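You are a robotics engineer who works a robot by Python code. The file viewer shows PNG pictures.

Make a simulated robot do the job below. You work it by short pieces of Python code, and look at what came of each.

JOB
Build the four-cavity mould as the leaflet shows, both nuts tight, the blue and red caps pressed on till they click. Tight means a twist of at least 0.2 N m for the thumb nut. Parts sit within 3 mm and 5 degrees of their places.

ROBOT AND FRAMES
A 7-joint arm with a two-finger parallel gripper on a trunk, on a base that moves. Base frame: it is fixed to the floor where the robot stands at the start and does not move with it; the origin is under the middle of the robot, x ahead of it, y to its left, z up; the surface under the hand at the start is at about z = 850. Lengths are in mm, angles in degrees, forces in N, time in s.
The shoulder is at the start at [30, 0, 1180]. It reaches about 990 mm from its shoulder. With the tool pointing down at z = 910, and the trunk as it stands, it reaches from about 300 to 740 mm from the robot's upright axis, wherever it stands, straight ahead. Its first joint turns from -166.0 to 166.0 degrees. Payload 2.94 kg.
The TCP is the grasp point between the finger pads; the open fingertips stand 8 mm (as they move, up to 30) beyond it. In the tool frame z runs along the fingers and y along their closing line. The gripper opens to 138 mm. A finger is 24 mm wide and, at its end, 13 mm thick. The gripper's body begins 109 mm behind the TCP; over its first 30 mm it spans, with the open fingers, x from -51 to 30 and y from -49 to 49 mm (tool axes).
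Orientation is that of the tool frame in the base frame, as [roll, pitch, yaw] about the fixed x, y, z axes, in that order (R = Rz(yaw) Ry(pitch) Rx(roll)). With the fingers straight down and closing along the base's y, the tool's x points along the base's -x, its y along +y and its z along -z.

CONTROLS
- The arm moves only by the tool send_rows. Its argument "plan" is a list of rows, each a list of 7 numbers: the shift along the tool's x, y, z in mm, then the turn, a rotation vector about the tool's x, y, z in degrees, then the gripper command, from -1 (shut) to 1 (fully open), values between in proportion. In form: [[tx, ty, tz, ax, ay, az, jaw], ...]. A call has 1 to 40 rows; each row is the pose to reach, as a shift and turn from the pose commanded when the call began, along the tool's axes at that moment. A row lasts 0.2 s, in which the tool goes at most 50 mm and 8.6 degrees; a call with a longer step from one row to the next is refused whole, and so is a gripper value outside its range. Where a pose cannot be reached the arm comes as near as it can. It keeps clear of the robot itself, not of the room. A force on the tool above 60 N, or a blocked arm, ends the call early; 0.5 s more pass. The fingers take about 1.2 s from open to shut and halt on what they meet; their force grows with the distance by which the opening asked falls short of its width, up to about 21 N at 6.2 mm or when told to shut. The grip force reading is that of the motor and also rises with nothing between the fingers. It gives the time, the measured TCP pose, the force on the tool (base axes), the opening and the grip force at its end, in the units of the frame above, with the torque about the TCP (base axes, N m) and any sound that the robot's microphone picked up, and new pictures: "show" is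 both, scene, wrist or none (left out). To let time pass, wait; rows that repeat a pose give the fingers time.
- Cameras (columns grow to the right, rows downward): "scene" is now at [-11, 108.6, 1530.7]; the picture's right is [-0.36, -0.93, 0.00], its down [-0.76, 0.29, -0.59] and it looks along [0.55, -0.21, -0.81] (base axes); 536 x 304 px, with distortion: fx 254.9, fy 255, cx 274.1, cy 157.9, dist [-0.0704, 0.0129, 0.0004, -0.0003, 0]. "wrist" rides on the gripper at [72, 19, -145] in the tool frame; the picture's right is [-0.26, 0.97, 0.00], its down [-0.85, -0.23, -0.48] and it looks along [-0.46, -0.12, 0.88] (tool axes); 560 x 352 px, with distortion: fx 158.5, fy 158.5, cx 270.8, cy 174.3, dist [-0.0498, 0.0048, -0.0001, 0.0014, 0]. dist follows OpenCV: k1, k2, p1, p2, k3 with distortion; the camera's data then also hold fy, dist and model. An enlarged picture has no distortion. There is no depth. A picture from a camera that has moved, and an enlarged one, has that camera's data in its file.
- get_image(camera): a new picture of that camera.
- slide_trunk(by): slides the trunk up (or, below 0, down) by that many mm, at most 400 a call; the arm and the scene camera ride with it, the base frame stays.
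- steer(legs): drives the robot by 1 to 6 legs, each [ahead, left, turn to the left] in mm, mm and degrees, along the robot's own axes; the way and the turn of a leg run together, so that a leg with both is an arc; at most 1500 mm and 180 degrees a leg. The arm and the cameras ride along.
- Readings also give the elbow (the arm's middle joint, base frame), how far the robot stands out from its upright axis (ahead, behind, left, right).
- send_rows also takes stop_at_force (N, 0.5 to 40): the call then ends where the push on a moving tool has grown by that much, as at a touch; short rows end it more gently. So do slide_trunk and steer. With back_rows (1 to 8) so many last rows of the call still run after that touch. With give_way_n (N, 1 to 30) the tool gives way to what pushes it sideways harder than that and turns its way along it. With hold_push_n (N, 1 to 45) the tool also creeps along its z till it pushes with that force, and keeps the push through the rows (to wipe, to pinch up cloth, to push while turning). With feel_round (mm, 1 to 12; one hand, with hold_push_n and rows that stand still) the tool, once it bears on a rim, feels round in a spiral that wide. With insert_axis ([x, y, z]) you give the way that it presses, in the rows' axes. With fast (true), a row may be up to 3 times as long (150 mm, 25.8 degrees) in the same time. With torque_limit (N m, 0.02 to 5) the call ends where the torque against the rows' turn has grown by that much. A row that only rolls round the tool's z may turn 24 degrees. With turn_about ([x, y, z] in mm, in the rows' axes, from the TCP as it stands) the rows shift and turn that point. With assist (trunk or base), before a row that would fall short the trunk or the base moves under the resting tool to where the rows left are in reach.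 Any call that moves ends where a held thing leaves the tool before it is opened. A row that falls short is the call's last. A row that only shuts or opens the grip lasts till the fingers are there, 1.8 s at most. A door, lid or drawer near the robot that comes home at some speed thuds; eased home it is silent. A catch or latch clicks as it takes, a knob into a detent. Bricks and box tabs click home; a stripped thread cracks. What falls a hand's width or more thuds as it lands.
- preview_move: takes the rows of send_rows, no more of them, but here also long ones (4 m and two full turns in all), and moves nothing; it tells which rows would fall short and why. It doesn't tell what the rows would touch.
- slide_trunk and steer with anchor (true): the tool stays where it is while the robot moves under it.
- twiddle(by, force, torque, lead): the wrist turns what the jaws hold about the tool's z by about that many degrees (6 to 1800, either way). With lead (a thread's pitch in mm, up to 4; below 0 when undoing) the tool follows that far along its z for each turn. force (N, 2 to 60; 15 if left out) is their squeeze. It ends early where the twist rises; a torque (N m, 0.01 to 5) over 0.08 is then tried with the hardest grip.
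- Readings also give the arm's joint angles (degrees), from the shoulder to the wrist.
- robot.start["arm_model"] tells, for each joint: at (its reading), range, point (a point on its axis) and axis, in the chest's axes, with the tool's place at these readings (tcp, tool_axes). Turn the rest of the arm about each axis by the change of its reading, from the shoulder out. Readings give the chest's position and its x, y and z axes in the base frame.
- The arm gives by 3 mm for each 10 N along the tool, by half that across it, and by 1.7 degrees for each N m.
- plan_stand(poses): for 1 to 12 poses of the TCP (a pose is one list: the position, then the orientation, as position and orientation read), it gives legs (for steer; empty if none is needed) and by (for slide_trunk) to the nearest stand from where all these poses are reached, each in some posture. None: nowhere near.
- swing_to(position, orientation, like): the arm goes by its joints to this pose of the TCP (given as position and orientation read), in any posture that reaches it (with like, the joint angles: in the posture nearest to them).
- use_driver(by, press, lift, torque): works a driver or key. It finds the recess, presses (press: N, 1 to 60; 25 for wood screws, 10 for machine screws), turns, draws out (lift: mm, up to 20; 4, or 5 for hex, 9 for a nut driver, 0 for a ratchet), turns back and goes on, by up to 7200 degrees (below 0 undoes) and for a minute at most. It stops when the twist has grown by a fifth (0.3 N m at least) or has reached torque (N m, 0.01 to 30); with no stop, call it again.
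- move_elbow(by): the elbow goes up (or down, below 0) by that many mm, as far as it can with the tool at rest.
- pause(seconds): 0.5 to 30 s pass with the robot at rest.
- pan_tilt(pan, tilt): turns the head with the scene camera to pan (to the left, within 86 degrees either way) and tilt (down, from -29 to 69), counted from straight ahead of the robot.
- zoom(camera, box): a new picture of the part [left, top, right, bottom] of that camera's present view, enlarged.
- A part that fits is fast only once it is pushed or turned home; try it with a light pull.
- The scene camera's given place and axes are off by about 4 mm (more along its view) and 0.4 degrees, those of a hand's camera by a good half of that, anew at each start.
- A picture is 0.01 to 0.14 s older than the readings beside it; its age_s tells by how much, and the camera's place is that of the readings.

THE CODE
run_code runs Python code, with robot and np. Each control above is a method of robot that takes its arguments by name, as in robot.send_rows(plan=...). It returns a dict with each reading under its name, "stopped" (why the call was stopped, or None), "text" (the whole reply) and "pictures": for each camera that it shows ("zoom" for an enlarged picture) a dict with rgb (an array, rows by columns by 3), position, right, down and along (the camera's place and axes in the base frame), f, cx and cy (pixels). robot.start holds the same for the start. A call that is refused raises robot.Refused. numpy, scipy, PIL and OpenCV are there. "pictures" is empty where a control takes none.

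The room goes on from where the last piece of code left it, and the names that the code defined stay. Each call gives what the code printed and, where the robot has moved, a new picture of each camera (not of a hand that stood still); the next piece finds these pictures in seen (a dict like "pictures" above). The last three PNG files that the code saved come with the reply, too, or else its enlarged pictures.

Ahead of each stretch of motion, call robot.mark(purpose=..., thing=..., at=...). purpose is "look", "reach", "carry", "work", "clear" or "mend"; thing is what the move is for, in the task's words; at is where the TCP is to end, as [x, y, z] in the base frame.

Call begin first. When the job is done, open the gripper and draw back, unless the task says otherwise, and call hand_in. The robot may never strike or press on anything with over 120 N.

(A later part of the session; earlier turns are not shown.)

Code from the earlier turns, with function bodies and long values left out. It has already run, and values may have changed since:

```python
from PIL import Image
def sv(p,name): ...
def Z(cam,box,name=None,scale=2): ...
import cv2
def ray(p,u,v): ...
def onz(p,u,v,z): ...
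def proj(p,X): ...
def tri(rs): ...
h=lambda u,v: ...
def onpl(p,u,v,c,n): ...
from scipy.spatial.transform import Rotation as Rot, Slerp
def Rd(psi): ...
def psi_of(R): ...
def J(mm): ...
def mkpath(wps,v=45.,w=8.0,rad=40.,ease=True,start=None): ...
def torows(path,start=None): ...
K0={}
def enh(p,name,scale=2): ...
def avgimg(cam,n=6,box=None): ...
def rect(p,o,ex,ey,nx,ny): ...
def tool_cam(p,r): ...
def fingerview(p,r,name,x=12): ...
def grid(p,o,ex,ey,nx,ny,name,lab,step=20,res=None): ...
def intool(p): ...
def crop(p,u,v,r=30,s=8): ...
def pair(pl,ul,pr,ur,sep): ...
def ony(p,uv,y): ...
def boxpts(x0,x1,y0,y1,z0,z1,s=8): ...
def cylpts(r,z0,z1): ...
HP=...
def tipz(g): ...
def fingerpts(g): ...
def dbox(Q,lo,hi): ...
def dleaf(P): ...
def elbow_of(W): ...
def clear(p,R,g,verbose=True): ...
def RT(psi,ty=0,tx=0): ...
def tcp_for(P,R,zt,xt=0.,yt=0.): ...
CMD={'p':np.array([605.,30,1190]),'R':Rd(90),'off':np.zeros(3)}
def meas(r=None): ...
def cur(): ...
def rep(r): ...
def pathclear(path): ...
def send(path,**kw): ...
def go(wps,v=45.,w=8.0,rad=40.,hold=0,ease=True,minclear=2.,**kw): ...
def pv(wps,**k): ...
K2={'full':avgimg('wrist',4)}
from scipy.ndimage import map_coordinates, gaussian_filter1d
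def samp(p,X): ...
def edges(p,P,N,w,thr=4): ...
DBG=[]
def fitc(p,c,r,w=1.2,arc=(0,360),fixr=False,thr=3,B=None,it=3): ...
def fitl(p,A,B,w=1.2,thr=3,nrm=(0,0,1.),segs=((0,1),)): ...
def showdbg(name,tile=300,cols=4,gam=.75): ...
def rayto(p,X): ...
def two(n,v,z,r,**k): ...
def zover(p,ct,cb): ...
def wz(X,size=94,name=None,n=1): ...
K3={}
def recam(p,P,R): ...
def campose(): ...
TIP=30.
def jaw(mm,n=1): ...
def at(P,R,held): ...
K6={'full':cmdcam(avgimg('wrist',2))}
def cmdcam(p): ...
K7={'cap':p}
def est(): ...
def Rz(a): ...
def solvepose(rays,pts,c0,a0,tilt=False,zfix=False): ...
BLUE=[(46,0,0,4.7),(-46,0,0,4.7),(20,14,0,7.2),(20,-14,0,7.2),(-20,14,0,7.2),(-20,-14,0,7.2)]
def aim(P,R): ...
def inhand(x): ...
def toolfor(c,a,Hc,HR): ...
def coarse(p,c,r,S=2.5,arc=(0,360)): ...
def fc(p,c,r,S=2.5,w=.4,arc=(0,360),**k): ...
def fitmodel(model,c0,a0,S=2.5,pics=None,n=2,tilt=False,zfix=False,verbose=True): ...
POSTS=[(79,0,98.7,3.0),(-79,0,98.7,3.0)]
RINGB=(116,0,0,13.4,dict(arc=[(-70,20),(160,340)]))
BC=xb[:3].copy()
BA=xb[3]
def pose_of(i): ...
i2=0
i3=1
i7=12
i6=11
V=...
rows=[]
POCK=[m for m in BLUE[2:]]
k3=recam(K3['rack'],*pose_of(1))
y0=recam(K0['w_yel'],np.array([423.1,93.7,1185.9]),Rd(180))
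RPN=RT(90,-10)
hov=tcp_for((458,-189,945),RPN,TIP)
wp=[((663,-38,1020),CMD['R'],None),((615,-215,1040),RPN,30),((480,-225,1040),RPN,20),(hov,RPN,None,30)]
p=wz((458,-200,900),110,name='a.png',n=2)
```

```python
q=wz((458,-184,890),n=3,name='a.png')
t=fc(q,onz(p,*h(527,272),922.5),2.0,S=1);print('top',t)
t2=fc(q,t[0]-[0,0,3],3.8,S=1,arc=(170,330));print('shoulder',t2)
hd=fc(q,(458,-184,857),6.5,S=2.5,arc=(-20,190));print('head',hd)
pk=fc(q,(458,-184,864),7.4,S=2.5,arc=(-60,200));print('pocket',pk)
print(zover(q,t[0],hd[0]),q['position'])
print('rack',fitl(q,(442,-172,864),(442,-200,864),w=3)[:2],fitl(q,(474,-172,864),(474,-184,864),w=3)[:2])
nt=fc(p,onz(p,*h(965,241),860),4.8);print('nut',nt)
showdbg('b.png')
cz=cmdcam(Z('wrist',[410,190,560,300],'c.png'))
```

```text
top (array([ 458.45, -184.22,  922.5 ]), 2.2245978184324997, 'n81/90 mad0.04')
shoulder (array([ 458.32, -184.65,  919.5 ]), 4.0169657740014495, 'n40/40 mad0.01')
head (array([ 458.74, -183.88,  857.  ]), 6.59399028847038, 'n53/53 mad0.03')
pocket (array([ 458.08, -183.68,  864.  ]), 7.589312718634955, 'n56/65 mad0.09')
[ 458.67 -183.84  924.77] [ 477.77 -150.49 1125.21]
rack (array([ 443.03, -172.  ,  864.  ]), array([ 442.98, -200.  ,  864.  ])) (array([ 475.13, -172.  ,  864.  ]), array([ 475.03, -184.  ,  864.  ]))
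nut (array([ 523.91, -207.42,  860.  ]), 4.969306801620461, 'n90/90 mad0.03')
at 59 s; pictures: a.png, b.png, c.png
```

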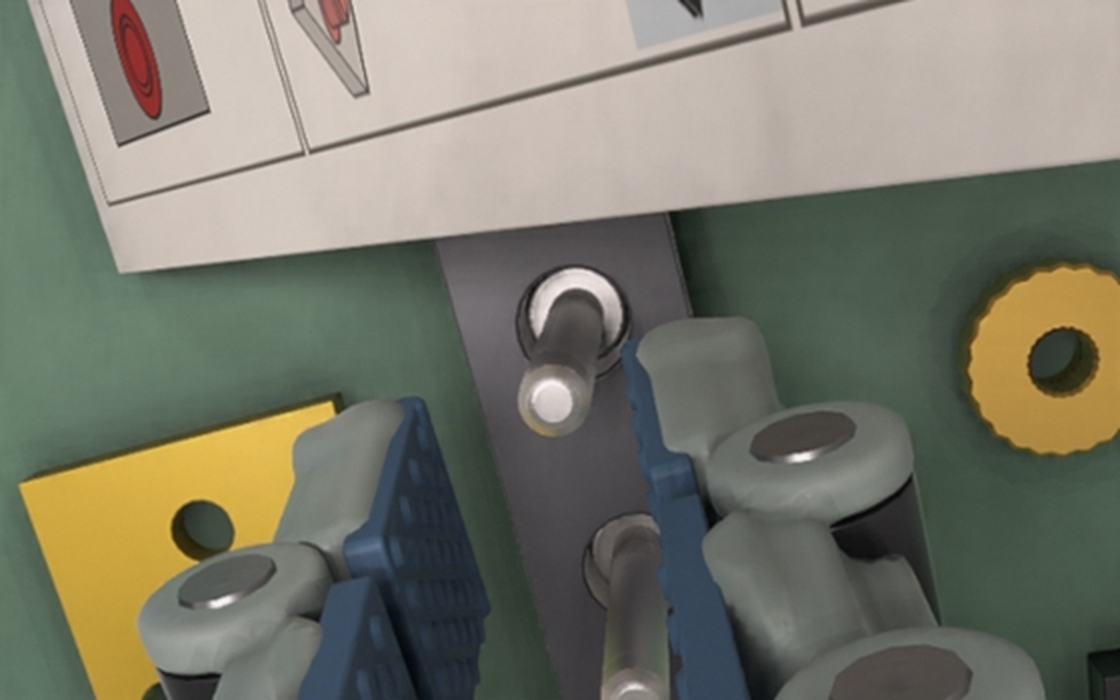

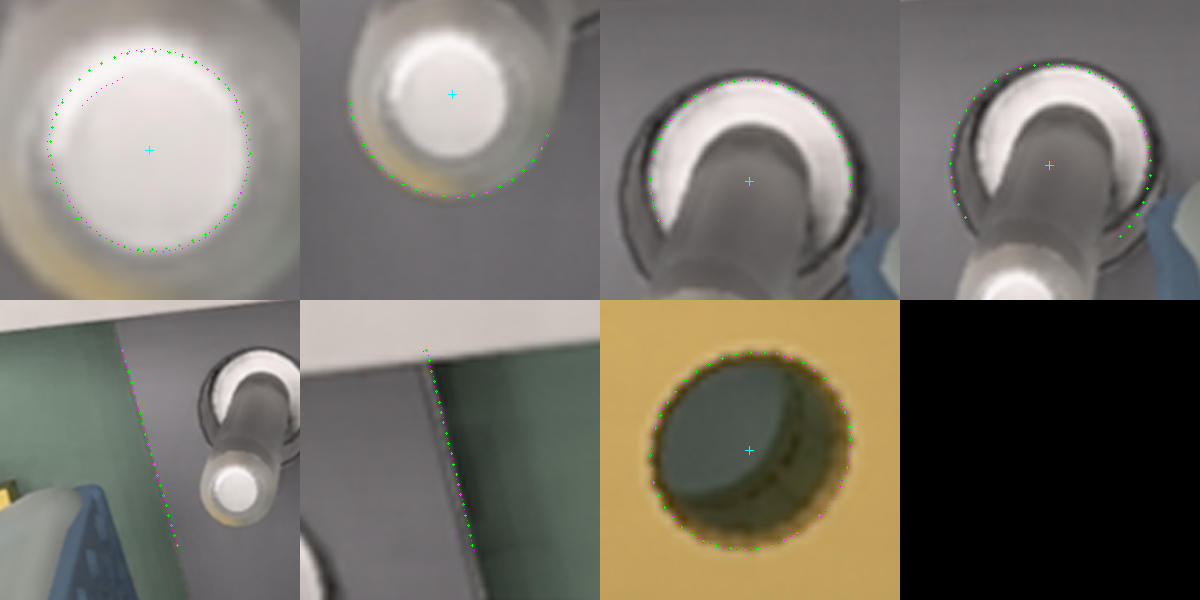

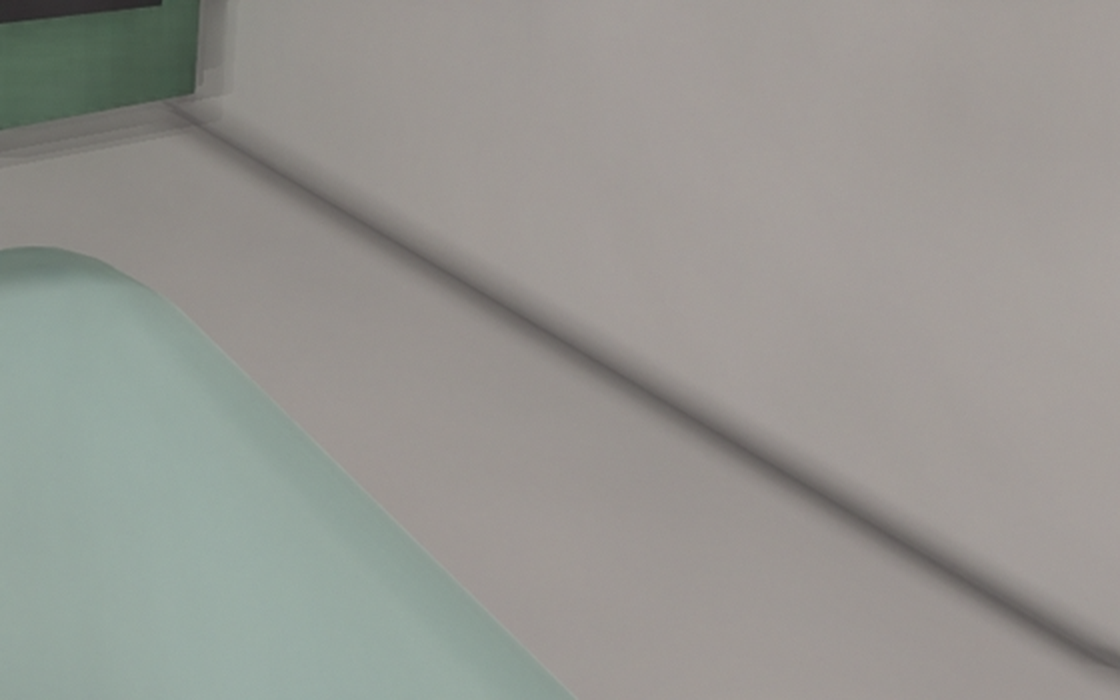

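```python
o1,d1=ray(recam(K2['blk'],*pose_of(0)),*h(830,632))
for uv in ((300,187),(700,422)):
    o2,d2=ray(cz,*h(*uv));tt=np.linalg.solve(np.stack([d1[:2],-d2[:2]],1),(o2-o1)[:2]);print('room corner',o2+tt[1]*d2,'at x=728:',o2+d2*(728-o2[0])/d2[0])
print('table corner',onz(cz,*h(195,93),850))
def grip(Ptip,R,close,v=25,pre=8,opening=None):
    tg,Rt=aim(tcp_for(Ptip,R,TIP),R)
    up=-Rt[:,2]*0+np.array([0,0,pre])
    return go([(tg+up,Rt,opening,v),(tg,Rt,opening,12),(tg,Rt,opening)],rad=0,hold=1)
tg,Rt=aim(tcp_for((458.5,-184.1+1.5,904.5),RPN,TIP),RPN)
r=go([(tg+[0,0,8],Rt,None,25),(tg,Rt,None,12)],hold=1)
r=jaw(0.5)
q=wz((458,-184,890),n=3,name='a.png')
t=fc(q,(458.5,-184.1,922.5),2.2,S=1.5);print('top',t)
hd=fc(q,(458.6,-184,857),6.55,S=1.5,arc=(20,170));print('head',hd);DBG.clear()
```

```text
room corner [ 724.67 -390.97  882.91] at x=728: [ 728.   -394.21  879.64]
room corner [ 723.95 -389.77  966.9 ] at x=728: [ 728.   -393.7   964.29]
table corner [ 722.4  -376.36  850.  ]
rows 5 min clear (('fing/leaf', np.float64(11.05325499467088)), array([ 458., -188.,  937.]))
t 59.6 cmd [ 458.   -188.49  934.26] tcp-cmd [ 0.6  -0.91  0.74] [-0.1   0.04  0.08] cam-cmd [ 0.82  0.09 -1.45] [ 0.    0.14 -0.09] 
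   F [-0.4, 0.9, 0.5] T [0.02, 0.01, 0.01] gap 19.4 gf 0.1 elbow [224.6, -142.0, 1450.1] chest [0.1, 0.0, 1178.3] | stop: None
t 60.4 cmd [ 458.   -188.49  934.26] tcp-cmd [ 0.5  -0.91  0.84] [-0.1   0.04  0.08] cam-cmd [ 0.67  0.06 -1.34] [-0.01  0.12 -0.09] 
   F [0.5, 0.4, -0.3] T [-0.02, 0.03, -0.02] gap 8.0 gf 21.0 elbow [224.6, -142.0, 1450.1] chest [-0.0, -0.1, 1178.3] | stop: None
    mean force: [-0.32, -0.2, -0.01]
top (array([ 458.48, -184.68,  922.5 ]), 2.292642825253628, 'n89/90 mad0.06')
head (array([ 457.48, -184.89,  857.  ]), 6.4175367622035235, 'n11/38 mad0.10')
at 60 s; pictures: scene, wrist, a.png
```

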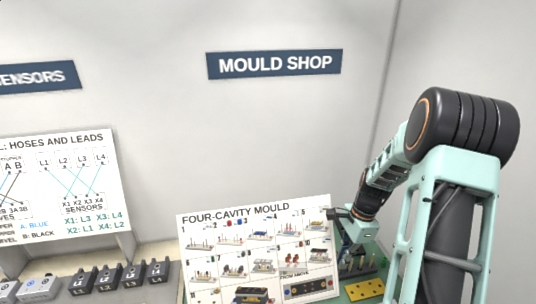

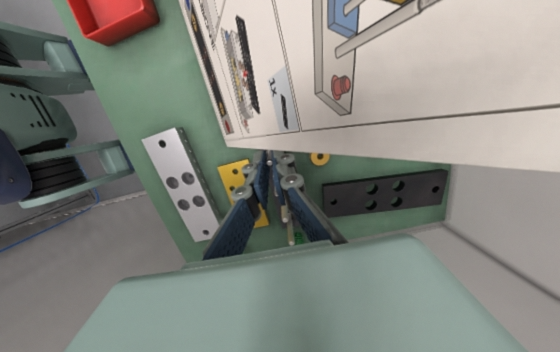

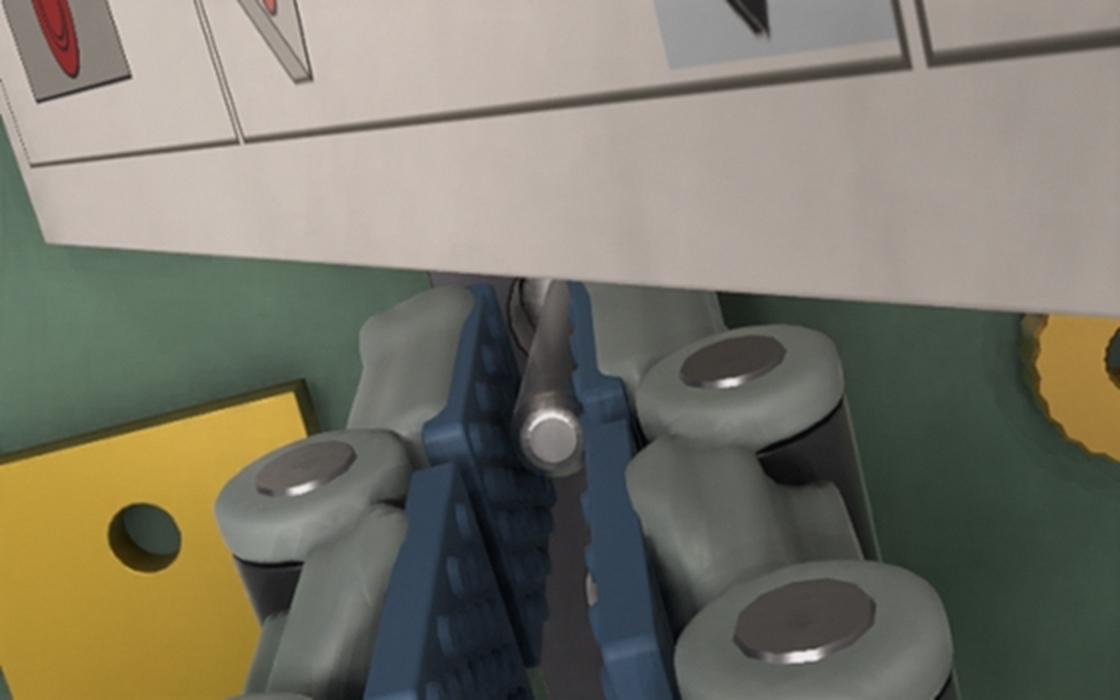

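```python
print('corner',onz(q,*h(47,242),850),onz(p,*h(158,165),850),tri([ray(q,*h(47,242)),ray(p,*h(158,165))]))
# edge line: intersect the planes through each camera and the edge
def plane(pp,a,b):
    o,d1=ray(pp,*h(*a));_,d2=ray(pp,*h(*b));n=np.cross(d1,d2);return n/np.linalg.norm(n),o
n1,o1=plane(q,(47,242),(1119,315));n2,o2=plane(p,(158,165),(1119,58))
for z in (850,950,1050,1117):
    print(z,np.linalg.solve(np.array([n1,n2,[0,0,1]]),[n1@o1,n2@o2,z]))
```

```text
corner [ 394.06 -162.11  850.  ] [ 394.68 -161.58  850.  ] (array([ 398.63, -161.12,  862.96]), [0.07, 0.07])
850 [ 390.49 -160.94  850.  ]
950 [ 449.22 -161.28  950.  ]
1050 [ 507.94 -161.61 1050.  ]
1117 [ 547.29 -161.83 1117.  ]
at 60 s; pictures: none, as the robot has not moved
```

```python
LF_o=np.array([391.,-162,850.]);LF_u=np.array([154.,0,267.]);LF_L=np.linalg.norm(LF_u);LF_u/=LF_L;LF_n=np.array([LF_u[2],0,-LF_u[0]])
P,R=est();PINL=70.
Htop=R.T@(t[0]-P);Hbot=R.T@(t[0]-[0,0,PINL]-P);Hax=R.T@np.array([0,0,1.]);print(Htop,Hbot)
PL=np.array([664.8,-36.9,875.8])
def Ry(a): return Rot.from_euler('y',a,degrees=True).as_matrix()
Rt=Ry(-2.5)@R
pk=PL+[14,-20,0]
tg=at(pk+[0,0,7],Rt,Hbot)
robot.mark(purpose='carry',thing='ejector pin 1',at=list(map(float,tg-[0,0,13])))
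c=CMD['p'].copy()
wp=[(c+[0,0,30],CMD['R'],None,20),((470,-215,1030),CMD['R'],None),((600,-205,1075),Rt,None),((tg[0]-4,tg[1],1080),Rt,None),(tg,Rt,None,30)]
r=go(wp,rad=35)
q=wz(pk+[0,0,15],n=3,name='a.png');_=wz(PL,170,name='b.png')
```

```text
[ 2.2  -0.09 12.06] [-9.77 -0.03 81.03]
rows 15 min clear (('body/wx', np.float64(7.215641675856091)), array([675., -61., 964.]))
t 63.8 cmd [675.35 -61.13 964.24] tcp-cmd [ 0.25  0.53 -1.84] [-0.23  0.09  0.07] cam-cmd [ 1.82  0.16 -2.44] [-0.    0.16 -0.04] 
   F [0.1, 0.7, 0.2] T [-0.01, -0.01, -0.02] gap 8.0 gf 20.8 elbow [339.4, -76.7, 1353.9] chest [-0.1, -0.1, 1178.4] | stop: None
at 64 s; pictures: scene, wrist, a.png, b.png
```

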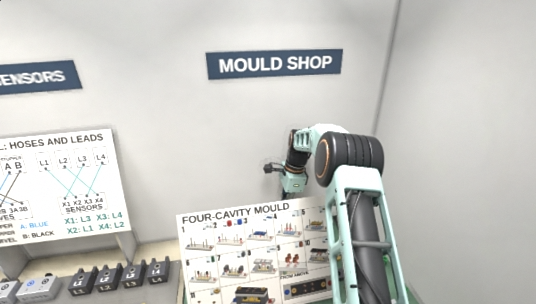

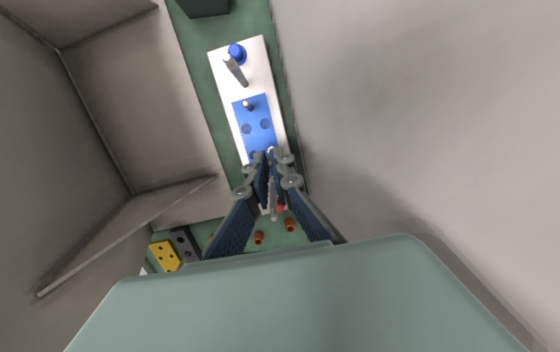

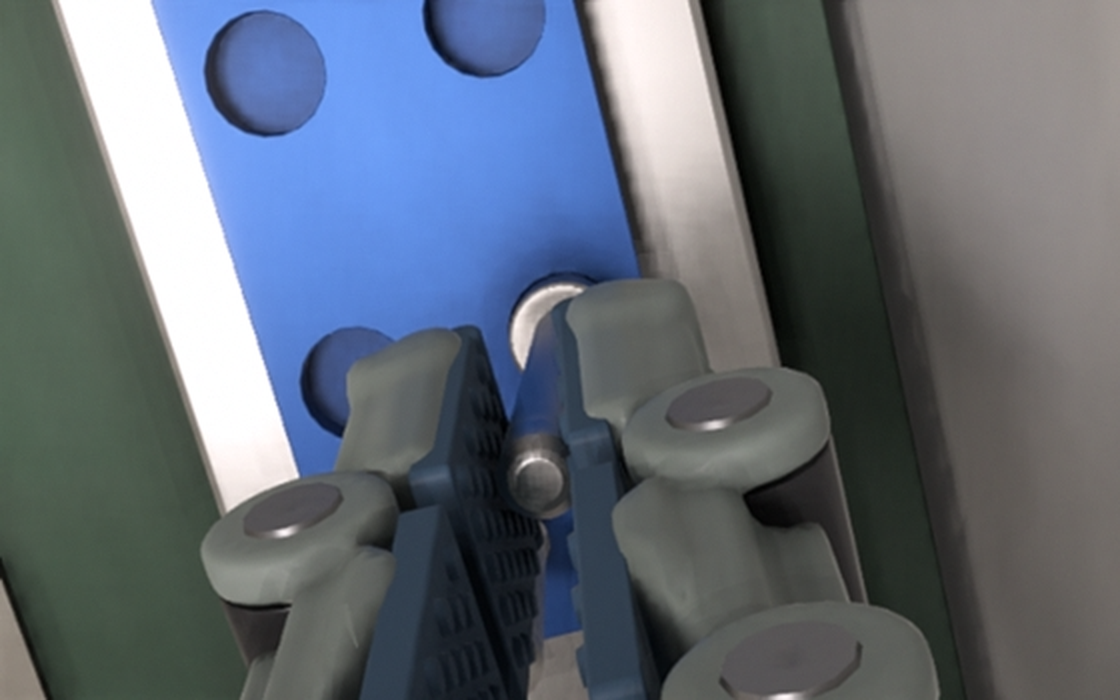

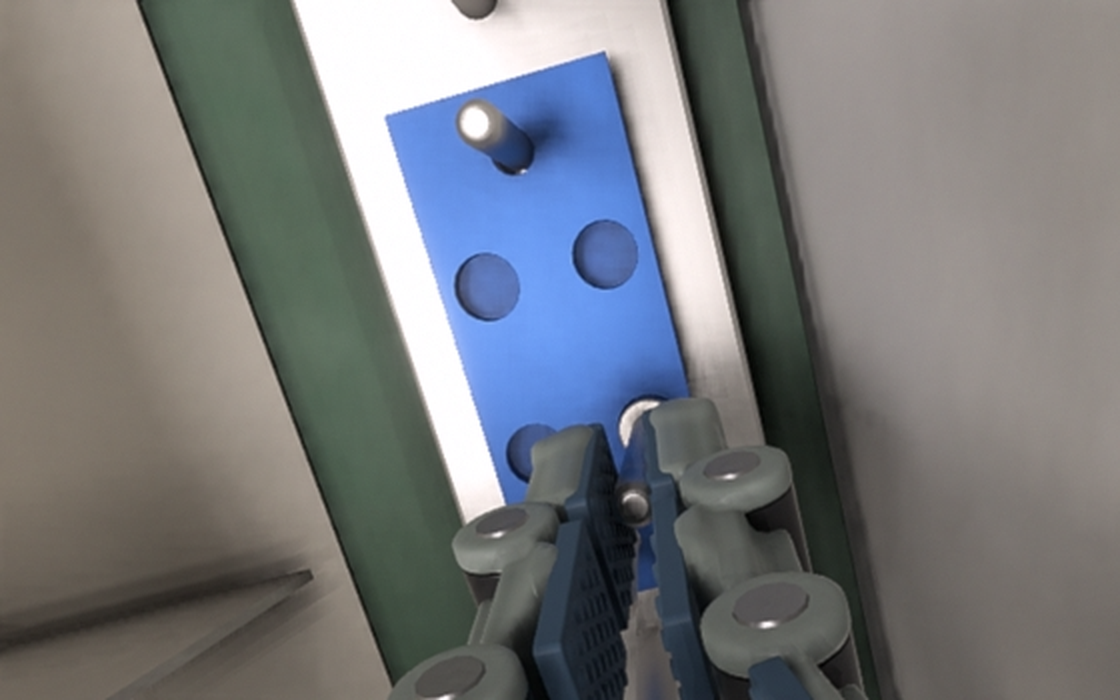

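```python
BAp=89.92
xp,_,_=fitmodel([(20,14,0,7.35),(20,-14,0,7.35),(-20,14,0,7.35,dict(arc=(60,230))),(-20,-14,0,7.35,dict(arc=(75,170),S=1.2,fixr=True))],PL,BAp)
P,R=est();bot=P+R@Hbot;ax=R@Hax
hd=fc(q,bot+ax*4.5,6.5,S=1.5,arc=(80,200));hd2=fc(q,bot+ax*4.5,6.5,S=1.5,arc=(80,200),fixr=True);print('pred head top',bot+ax*4.5,hd,hd2,'top',P+R@Htop,fc(q,P+R@Htop,2.25,S=1))
pk=xp[:3]+Rz(xp[3])@[-20,-14,0];print('pocket',pk,'bottom',bot)
showdbg('a.png')
```

```text
(20, 14, 0) [651.66 -17.07 875.8 ] 7.5 n90/90 mad0.03
   (20, -14, 0) [679.59 -17.02 875.8 ] 7.47 n90/90 mad0.02
   (-20, 14, 0) [651.62 -56.95 875.8 ] 7.49 n43/43 mad0.03
   (-20, -14, 0) [679.26 -58.28 875.8 ] 7.35 n24/24 mad0.07
 pose [665.71 -37.18 877.56  89.4    0.    -0.  ] res 0.65
pred head top [679.47 -56.71 885.14] (array([679.25, -56.02, 885.14]), 6.3575577340352485, 'n30/30 mad0.02') (array([679.37, -56.14, 885.14]), 6.5, 'n30/30 mad0.03') top [676.75 -56.58 950.59] (array([676.35, -57.08, 950.59]), 2.456807495740835, 'n77/90 mad0.08')
pocket [679.5  -57.32 877.56] bottom [679.65 -56.72 880.65]
at 64 s; pictures: a.png
```

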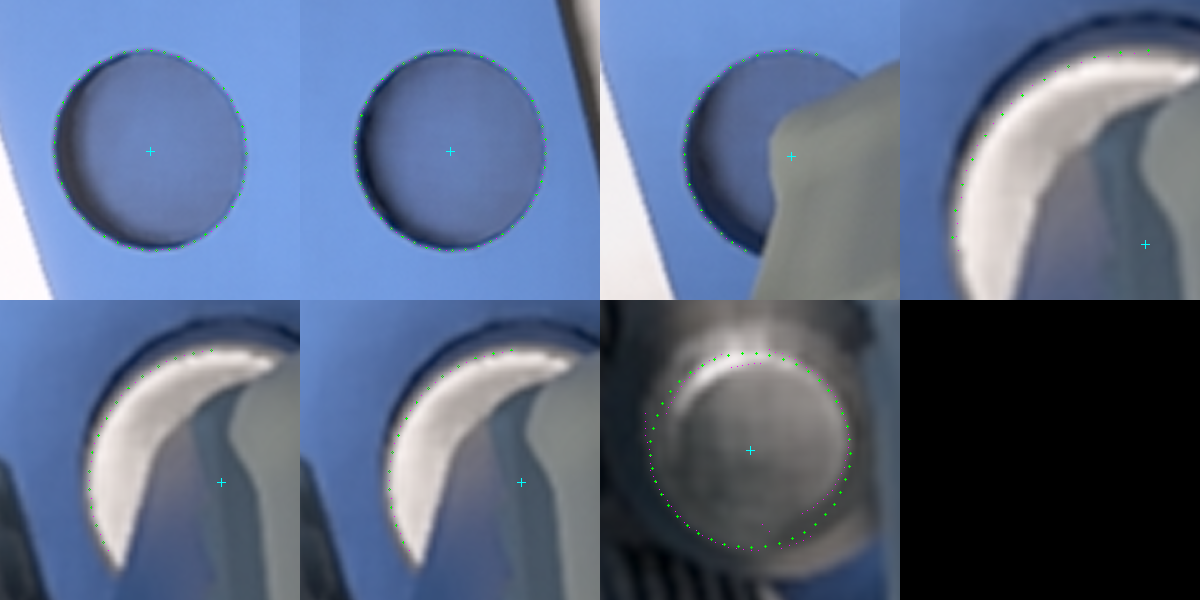

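```python
def lower(dxy,dz,R=None,guard=5,v=3.,lead=2.,over=1.0):
    P0=CMD['p']+[dxy[0],dxy[1],0];R=CMD['R'] if R is None else R
    return go([(P0-[0,0,lead],R,None,2.),(P0-[0,0,max(dz-3,lead+.1)],R,None,v),(P0-[0,0,dz+over],R,None,2.)],ease=False,rad=0,hold=2,stop_at_force=guard)
r=lower((0.1,-0.8),11.2)
q=wz(pk+[0,0,15],n=2,name='a.png');P,R=est();print(P+R@Hbot)
```

```text
rows 8 min clear (('body/wx', np.float64(7.115641675856068)), array([675., -62., 960.]))
t 65.6 cmd [675.45 -61.93 952.04] tcp-cmd [-0.65  1.03  0.36] [ 0.07  0.19 -0.11] cam-cmd [-0.08  0.17  0.5 ] [-0.07  0.08 -0.09] 
   F [0.4, 0.3, 2.7] T [0.01, 0.02, -0.01] gap 8.0 gf 21.2 elbow [339.6, -74.5, 1350.6] chest [-0.3, -0.1, 1178.4] | stop: None
    mean force: [-0.22, -0.19, 2.68]
[678.35 -57.1  871.02]
at 66 s; pictures: scene, wrist, a.png
```

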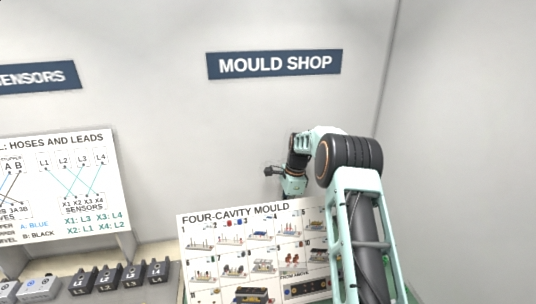

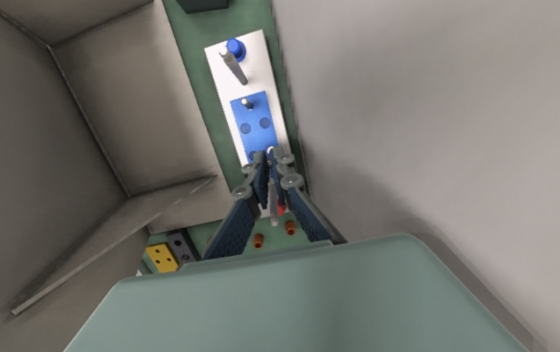

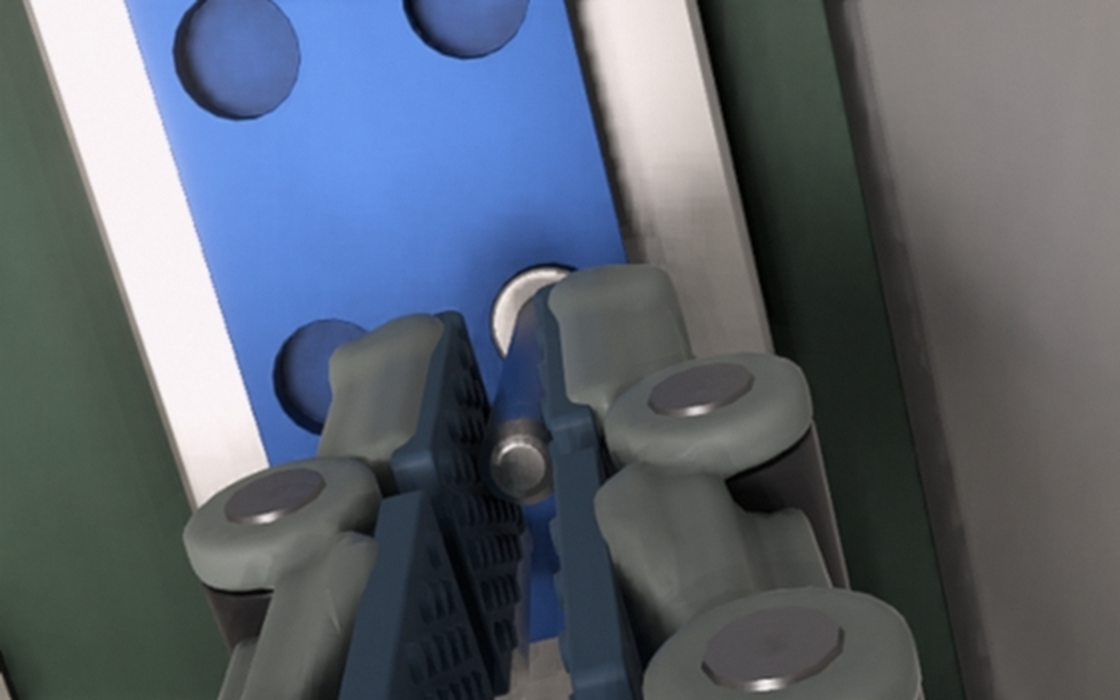

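```python
xp,_,_=fitmodel([(20,14,0,7.4),(20,-14,0,7.4),(-20,14,0,7.4,dict(arc=(60,230)))],PL,BAp)
pk=xp[:3]+Rz(xp[3])@[-20,-14,0];print(pk)
q=wz(pk,n=4)
im=grid(q,pk+[12,12,0],(0,-.04,0),(-.04,0,0),600,600,None,'',2)
cv2.circle(im,(300,300),int(7.4/.04),(0,255,0),1);cv2.circle(im,(300,300),int(6.5/.04),(0,255,255),1)
Image.fromarray(im).save('a.png');DBG.clear()
```

```text
(20, 14, 0) [650.89 -16.51 875.8 ] 7.5 n90/90 mad0.02
   (20, -14, 0) [678.84 -16.65 875.8 ] 7.49 n90/90 mad0.02
   (-20, 14, 0) [650.65 -56.46 875.8 ] 7.51 n43/43 mad0.02
 pose [664.72 -36.58 875.53  89.68  -0.    -0.  ] res 0.01
[678.61 -56.66 875.53]
at 66 s; pictures: a.png
```

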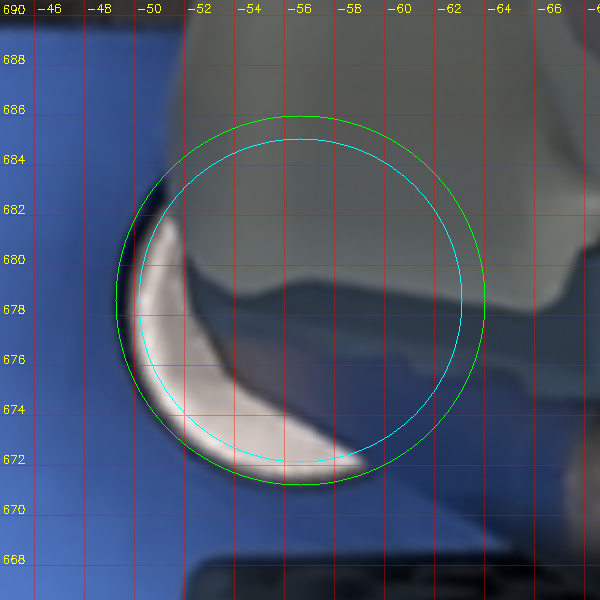

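```python
robot.mark(purpose='clear',thing='ejector pin 1',at=[675,-65,1010])
r=go([(CMD['p']+[0.5,0,0.8],CMD['R'],None,2),(CMD['p']+[0.5,0,0.8],CMD['R'],18)],ease=False,rad=0,hold=2)
q=wz(pk+[0,0,30],n=3,name='a.png')
t=fc(q,pk+[0,0,65.5],2.25,S=2.5);t2=fc(q,t[0]-[0,0,3],4.,S=1,arc=(170,330));print(t,t2)
hd=fc(q,pk,6.6,S=1.5,arc=(60,200));print(hd);showdbg('b.png')
```

```text
rows 4 min clear (('body/wx', np.float64(6.615641675856068)), array([676., -62., 953.]))
t 66.8 cmd [675.95 -61.93 952.84] tcp-cmd [-0.15 -0.17 -0.84] [ 0.07  0.19 -0.11] cam-cmd [1.28 0.83 0.38] [ 0.06  0.01 -0.1 ] 
   F [0.4, -0.1, 0.5] T [0.02, -0.01, 0.01] gap 18.0 gf 0.1 elbow [339.4, -74.3, 1346.5] chest [-0.0, -0.1, 1178.4] | stop: None
    mean force: [-0.44, -0.03, -0.14]
(array([678.6 , -57.48, 941.03]), 2.383408841083802, 'n80/90 mad0.10') (array([678.85, -58.03, 938.03]), 4.037971382466815, 'n40/40 mad0.02')
(array([679.08, -56.74, 875.53]), 6.737200030338439, 'n35/35 mad0.02')
at 67 s; pictures: scene, wrist, a.png, b.png
```

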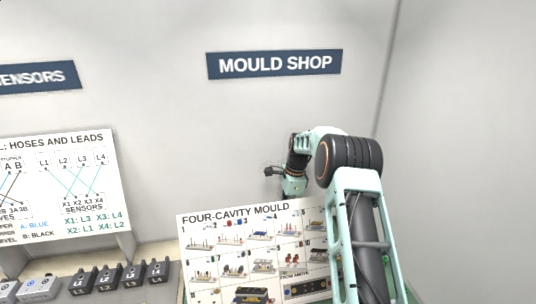

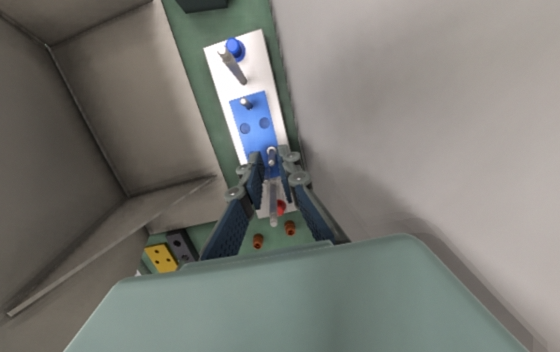

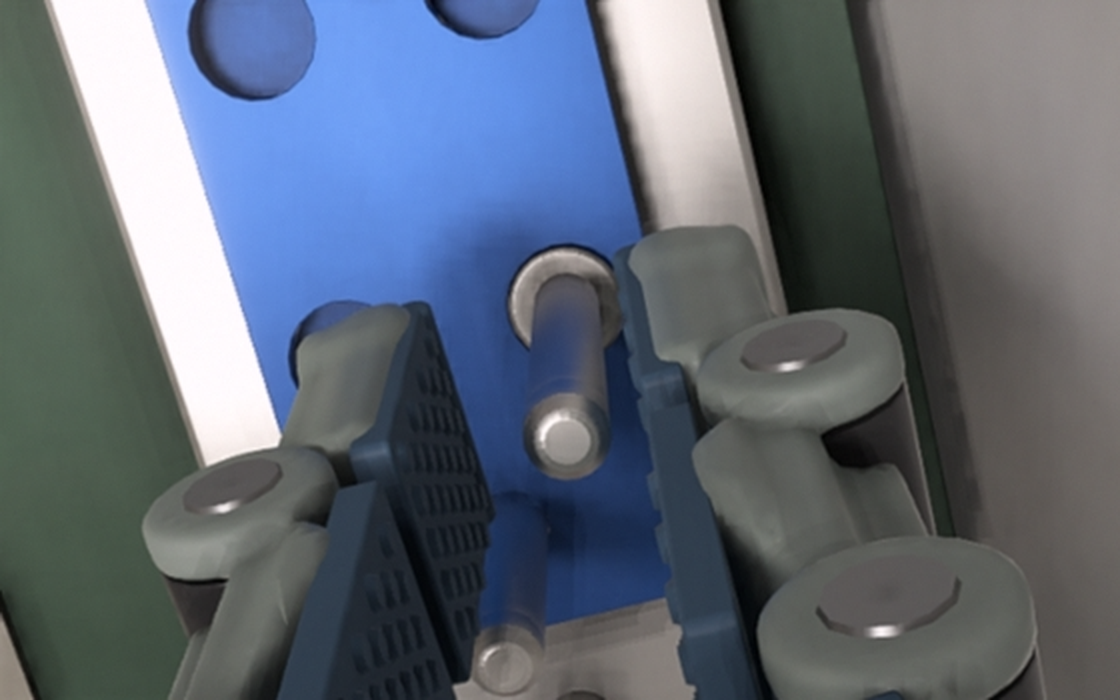

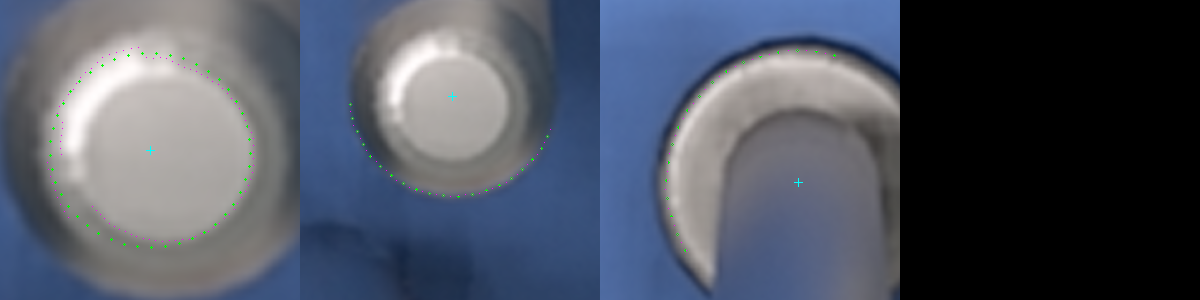

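```python
def pickpin(top,R,via,depth=18,opening=19):
    lean=-R[:,2];tip=np.array(top,float)-[0,0,depth]-lean*[1,1,0]*depth*.5
    tg=tcp_for(tip,R,TIP)+[0,0,0.5]
    robot.mark(purpose='reach',thing='ejector pin',at=list(map(float,tg)))
    r=go(via+[(tg+[0,0,55],R,opening),(tg+[0,0,10],R,None,25),(tg,R,None,12)],rad=35,hold=1)
    r=jaw(0.5)
    q=wz(np.array(top)-[0,0,20],n=3,name='a.png')
    t=fc(q,top,2.25,S=2.5);print('top',t);DBG.clear()
    P,R=est();return R.T@(t[0]-P),R.T@(t[0]-[0,0,70.5]-P),R.T@np.array([0,0,1.])
c=CMD['p'].copy()
Htop,Hbot,Hax=pickpin((458.6,-220.4,922.5),RPN,[((c[0]-1,c[1]-3,1030),CMD['R'],None),((610,-215,1035),RPN,None),((480,-232,1025),RPN,None)])
print(Htop,Hbot)
```

```text
rows 15 min clear (('body/wx', np.float64(6.747957225524942)), array([676., -62., 963.]))
t 70.0 cmd [ 458.6  -224.05  934.54] tcp-cmd [-0.7   0.45 -0.44] [-0.    0.1   0.12] cam-cmd [ 0.81 -1.23 -0.84] [-0.03 -0.08  0.01] 
   F [0.8, 0.4, 0.7] T [0.01, 0.01, 0.04] gap 18.0 gf 0.1 elbow [224.5, -156.9, 1437.6] chest [-0.0, -0.2, 1178.3] | stop: None
t 70.5 cmd [ 458.6  -224.05  934.54] tcp-cmd [-0.7   0.45 -0.54] [ 0.  -0.   0.1] cam-cmd [ 0.84 -1.26 -0.84] [-0.04 -0.09  0.  ] 
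   F [-0.5, 0.0, -0.4] T [-0.01, 0.0, -0.01] gap 7.8 gf 20.8 elbow [224.5, -156.9, 1437.6] chest [-0.0, -0.1, 1178.3] | stop: None
    mean force: [0.37, 0.08, -0.32]
top (array([ 458.72, -220.17,  922.5 ]), 2.333086032280931, 'n76/90 mad0.09')
[ 2.25  0.04 11.92] [-9.97 -0.01 81.36]
at 71 s; pictures: scene, wrist, a.png
```

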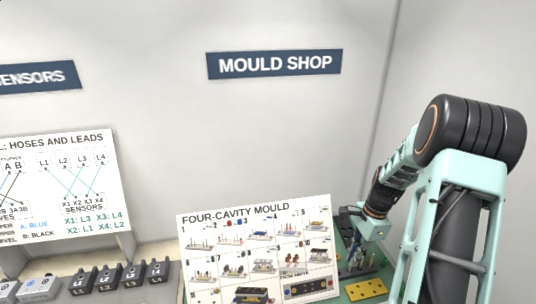

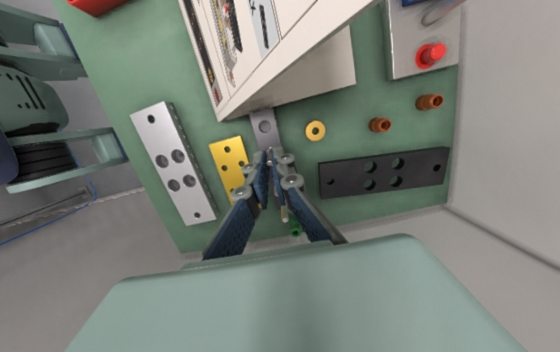

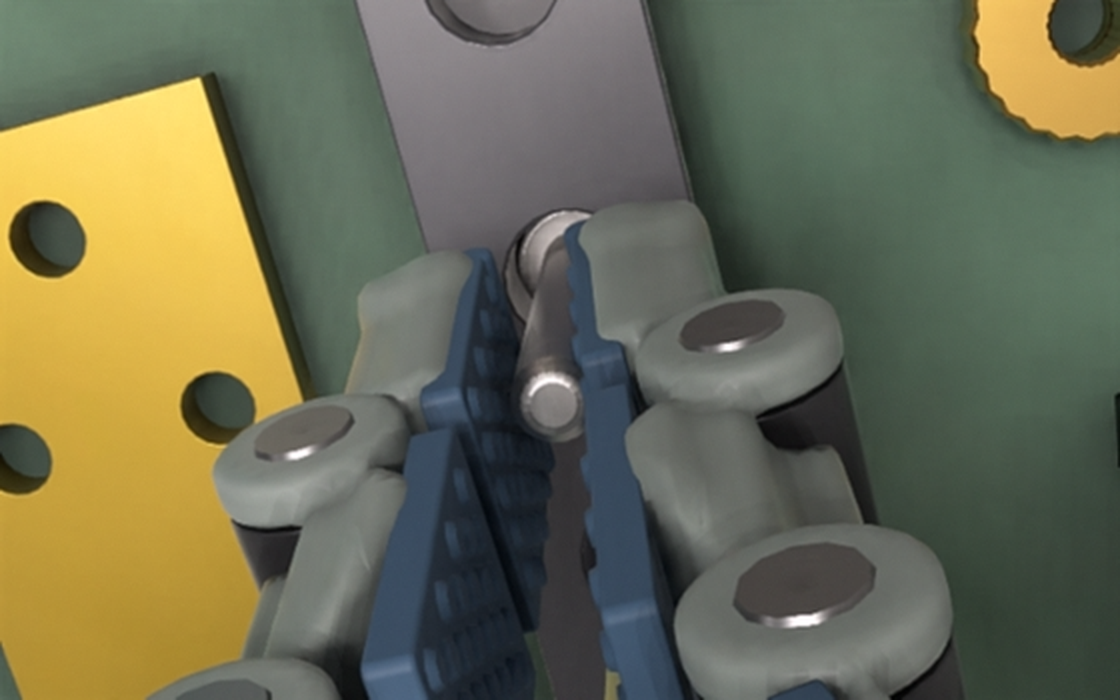

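```python
P,R=est();Rt=Ry(-2.5)@R
pk=PL+[14,20,0]
tg=at(pk+[0,0,7],Rt,Hbot)
robot.mark(purpose='carry',thing='ejector pin 2',at=list(map(float,tg-[0,0,13])))
c=CMD['p'].copy()
wp=[(c+[0,0,30],CMD['R'],None,20),((475,-228,1030),CMD['R'],None),((605,-200,1075),Rt,None),((tg[0]-4,tg[1],1080),Rt,None),(tg,Rt,None,30)]
r=go(wp,rad=35)
q=wz(pk+[0,0,15],n=3,name='a.png')
xp,_,_=fitmodel([(46,0,0,4.8,dict(arc=(20,150))),(20,14,0,7.4,dict(arc=(60,230)))],PL,BAp,zfix=True)
xb,_,_=fitmodel([POSTS[0],RINGB,(116,0,17.5,6.3),(46,0,60,2.2)],BC,BA)
P,R=est();bot=P+R@Hbot;ax=R@Hax
hd=fc(q,bot+ax*5,6.6,S=1.5,arc=(80,200),fixr=True);print('pred head top',bot+ax*5,hd,'bottom',bot)
showdbg('b.png')
```

```text
rows 16 min clear (('body/wx', np.float64(7.67499339468543)), array([675., -21., 965.]))
t 74.3 cmd [675.18 -21.18 964.57] tcp-cmd [ 0.42  0.08 -1.17] [-0.27 -0.02  0.1 ] cam-cmd [ 0.42  0.72 -0.22] [-0.25  0.08  0.07] 
   F [-0.2, -0.4, -0.5] T [0.03, 0.04, 0.0] gap 7.8 gf 21.6 elbow [338.1, -60.1, 1359.6] chest [0.8, -0.4, 1179.6] | stop: None
   (46, 0, 0) [665.31   9.14 875.8 ] 5.27 n32/33 mad0.04
   (20, 14, 0) [651.33 -16.44 875.8 ] 7.52 n43/43 mad0.02
 pose [665.11 -36.69 875.8   89.63   0.    -0.  ] res 0.16
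   (79, 0, 98.7) [665.92  43.02 965.07] 3.0 n90/90 mad0.01
   (116, 0, 0) [666.07  79.95 866.37] 13.4 n68/68 mad0.03
   (116, 0, 17.5) [665.95  79.93 883.87] 6.23 n90/90 mad0.03
   (46, 0, 60) [665.72  10.14 926.37] 2.3 n85/90 mad0.06
 pose [665.46 -35.9  865.73  89.76  -0.     0.  ] res 0.07
pred head top [678.96 -16.84 887.08] (array([678.76, -16.39, 887.08]), 6.6, 'n30/30 mad0.03') bottom [679.17 -16.86 882.08]
at 74 s; pictures: scene, wrist, a.png, b.png
```

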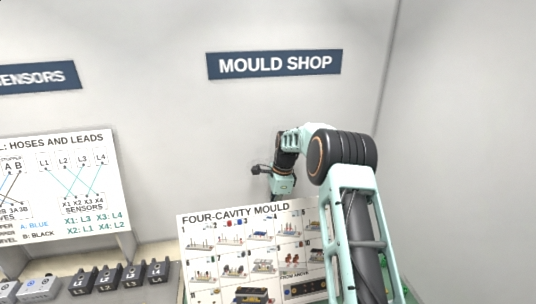

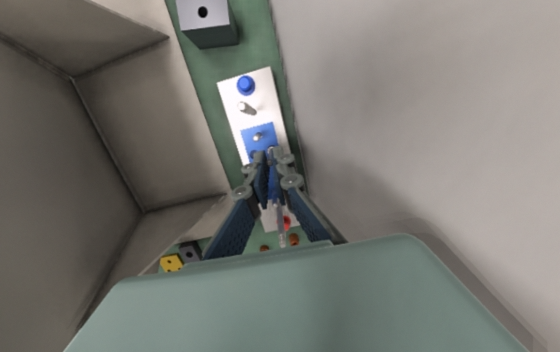

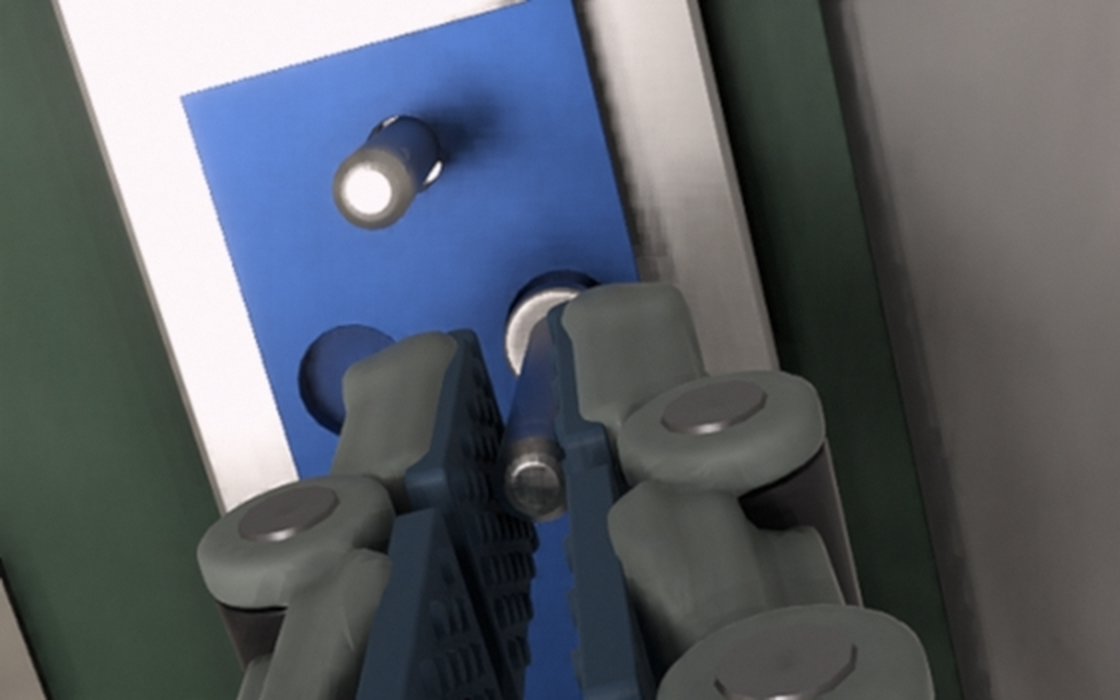

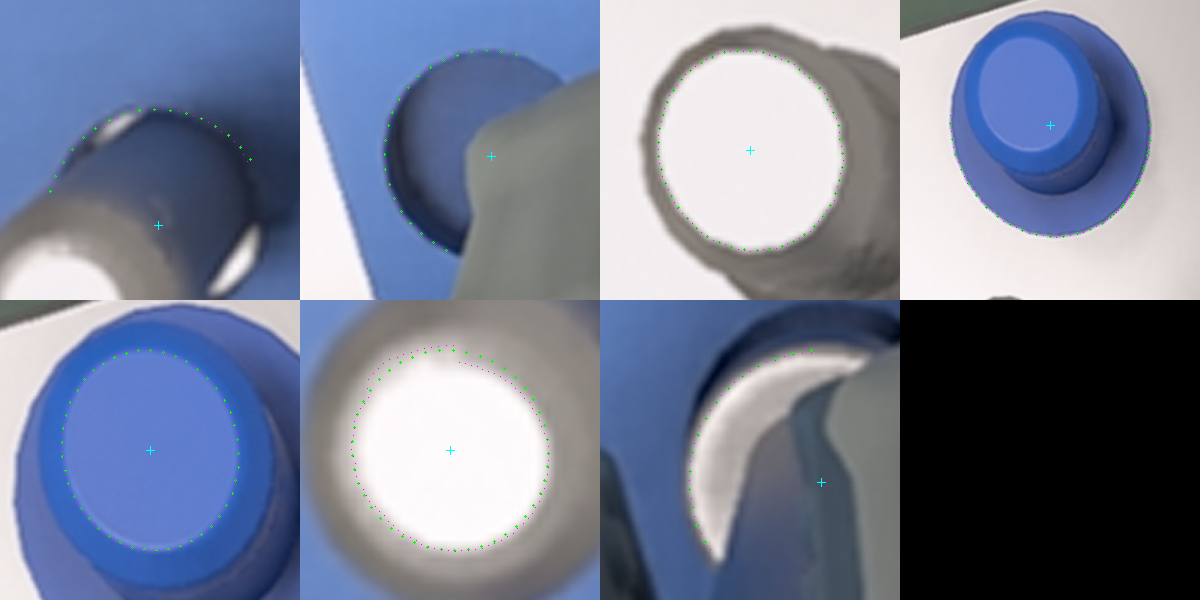

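```python
r=lower((0.3,-0.1),11.1)
q=wz(pk+[0,0,15],n=2,name='a.png');P,R=est();print(P+R@Hbot)
```

```text
rows 8 min clear (('body/wx', np.float64(7.374993394685475)), array([675., -21., 961.]))
t 76.1 cmd [675.48 -21.28 952.47] tcp-cmd [-0.58  0.98  0.53] [-0.27 -0.02  0.1 ] cam-cmd [ 0.31 -0.46  0.86] [-0.24  0.04  0.07] 
   F [1.0, 0.1, 2.2] T [-0.02, 0.0, -0.04] gap 7.8 gf 21.3 elbow [340.3, -58.8, 1356.2] chest [0.6, -0.4, 1179.6] | stop: None
    mean force: [0.35, -0.32, 2.18]
[678.94 -17.1  871.37]
at 76 s; pictures: scene, wrist, a.png
```

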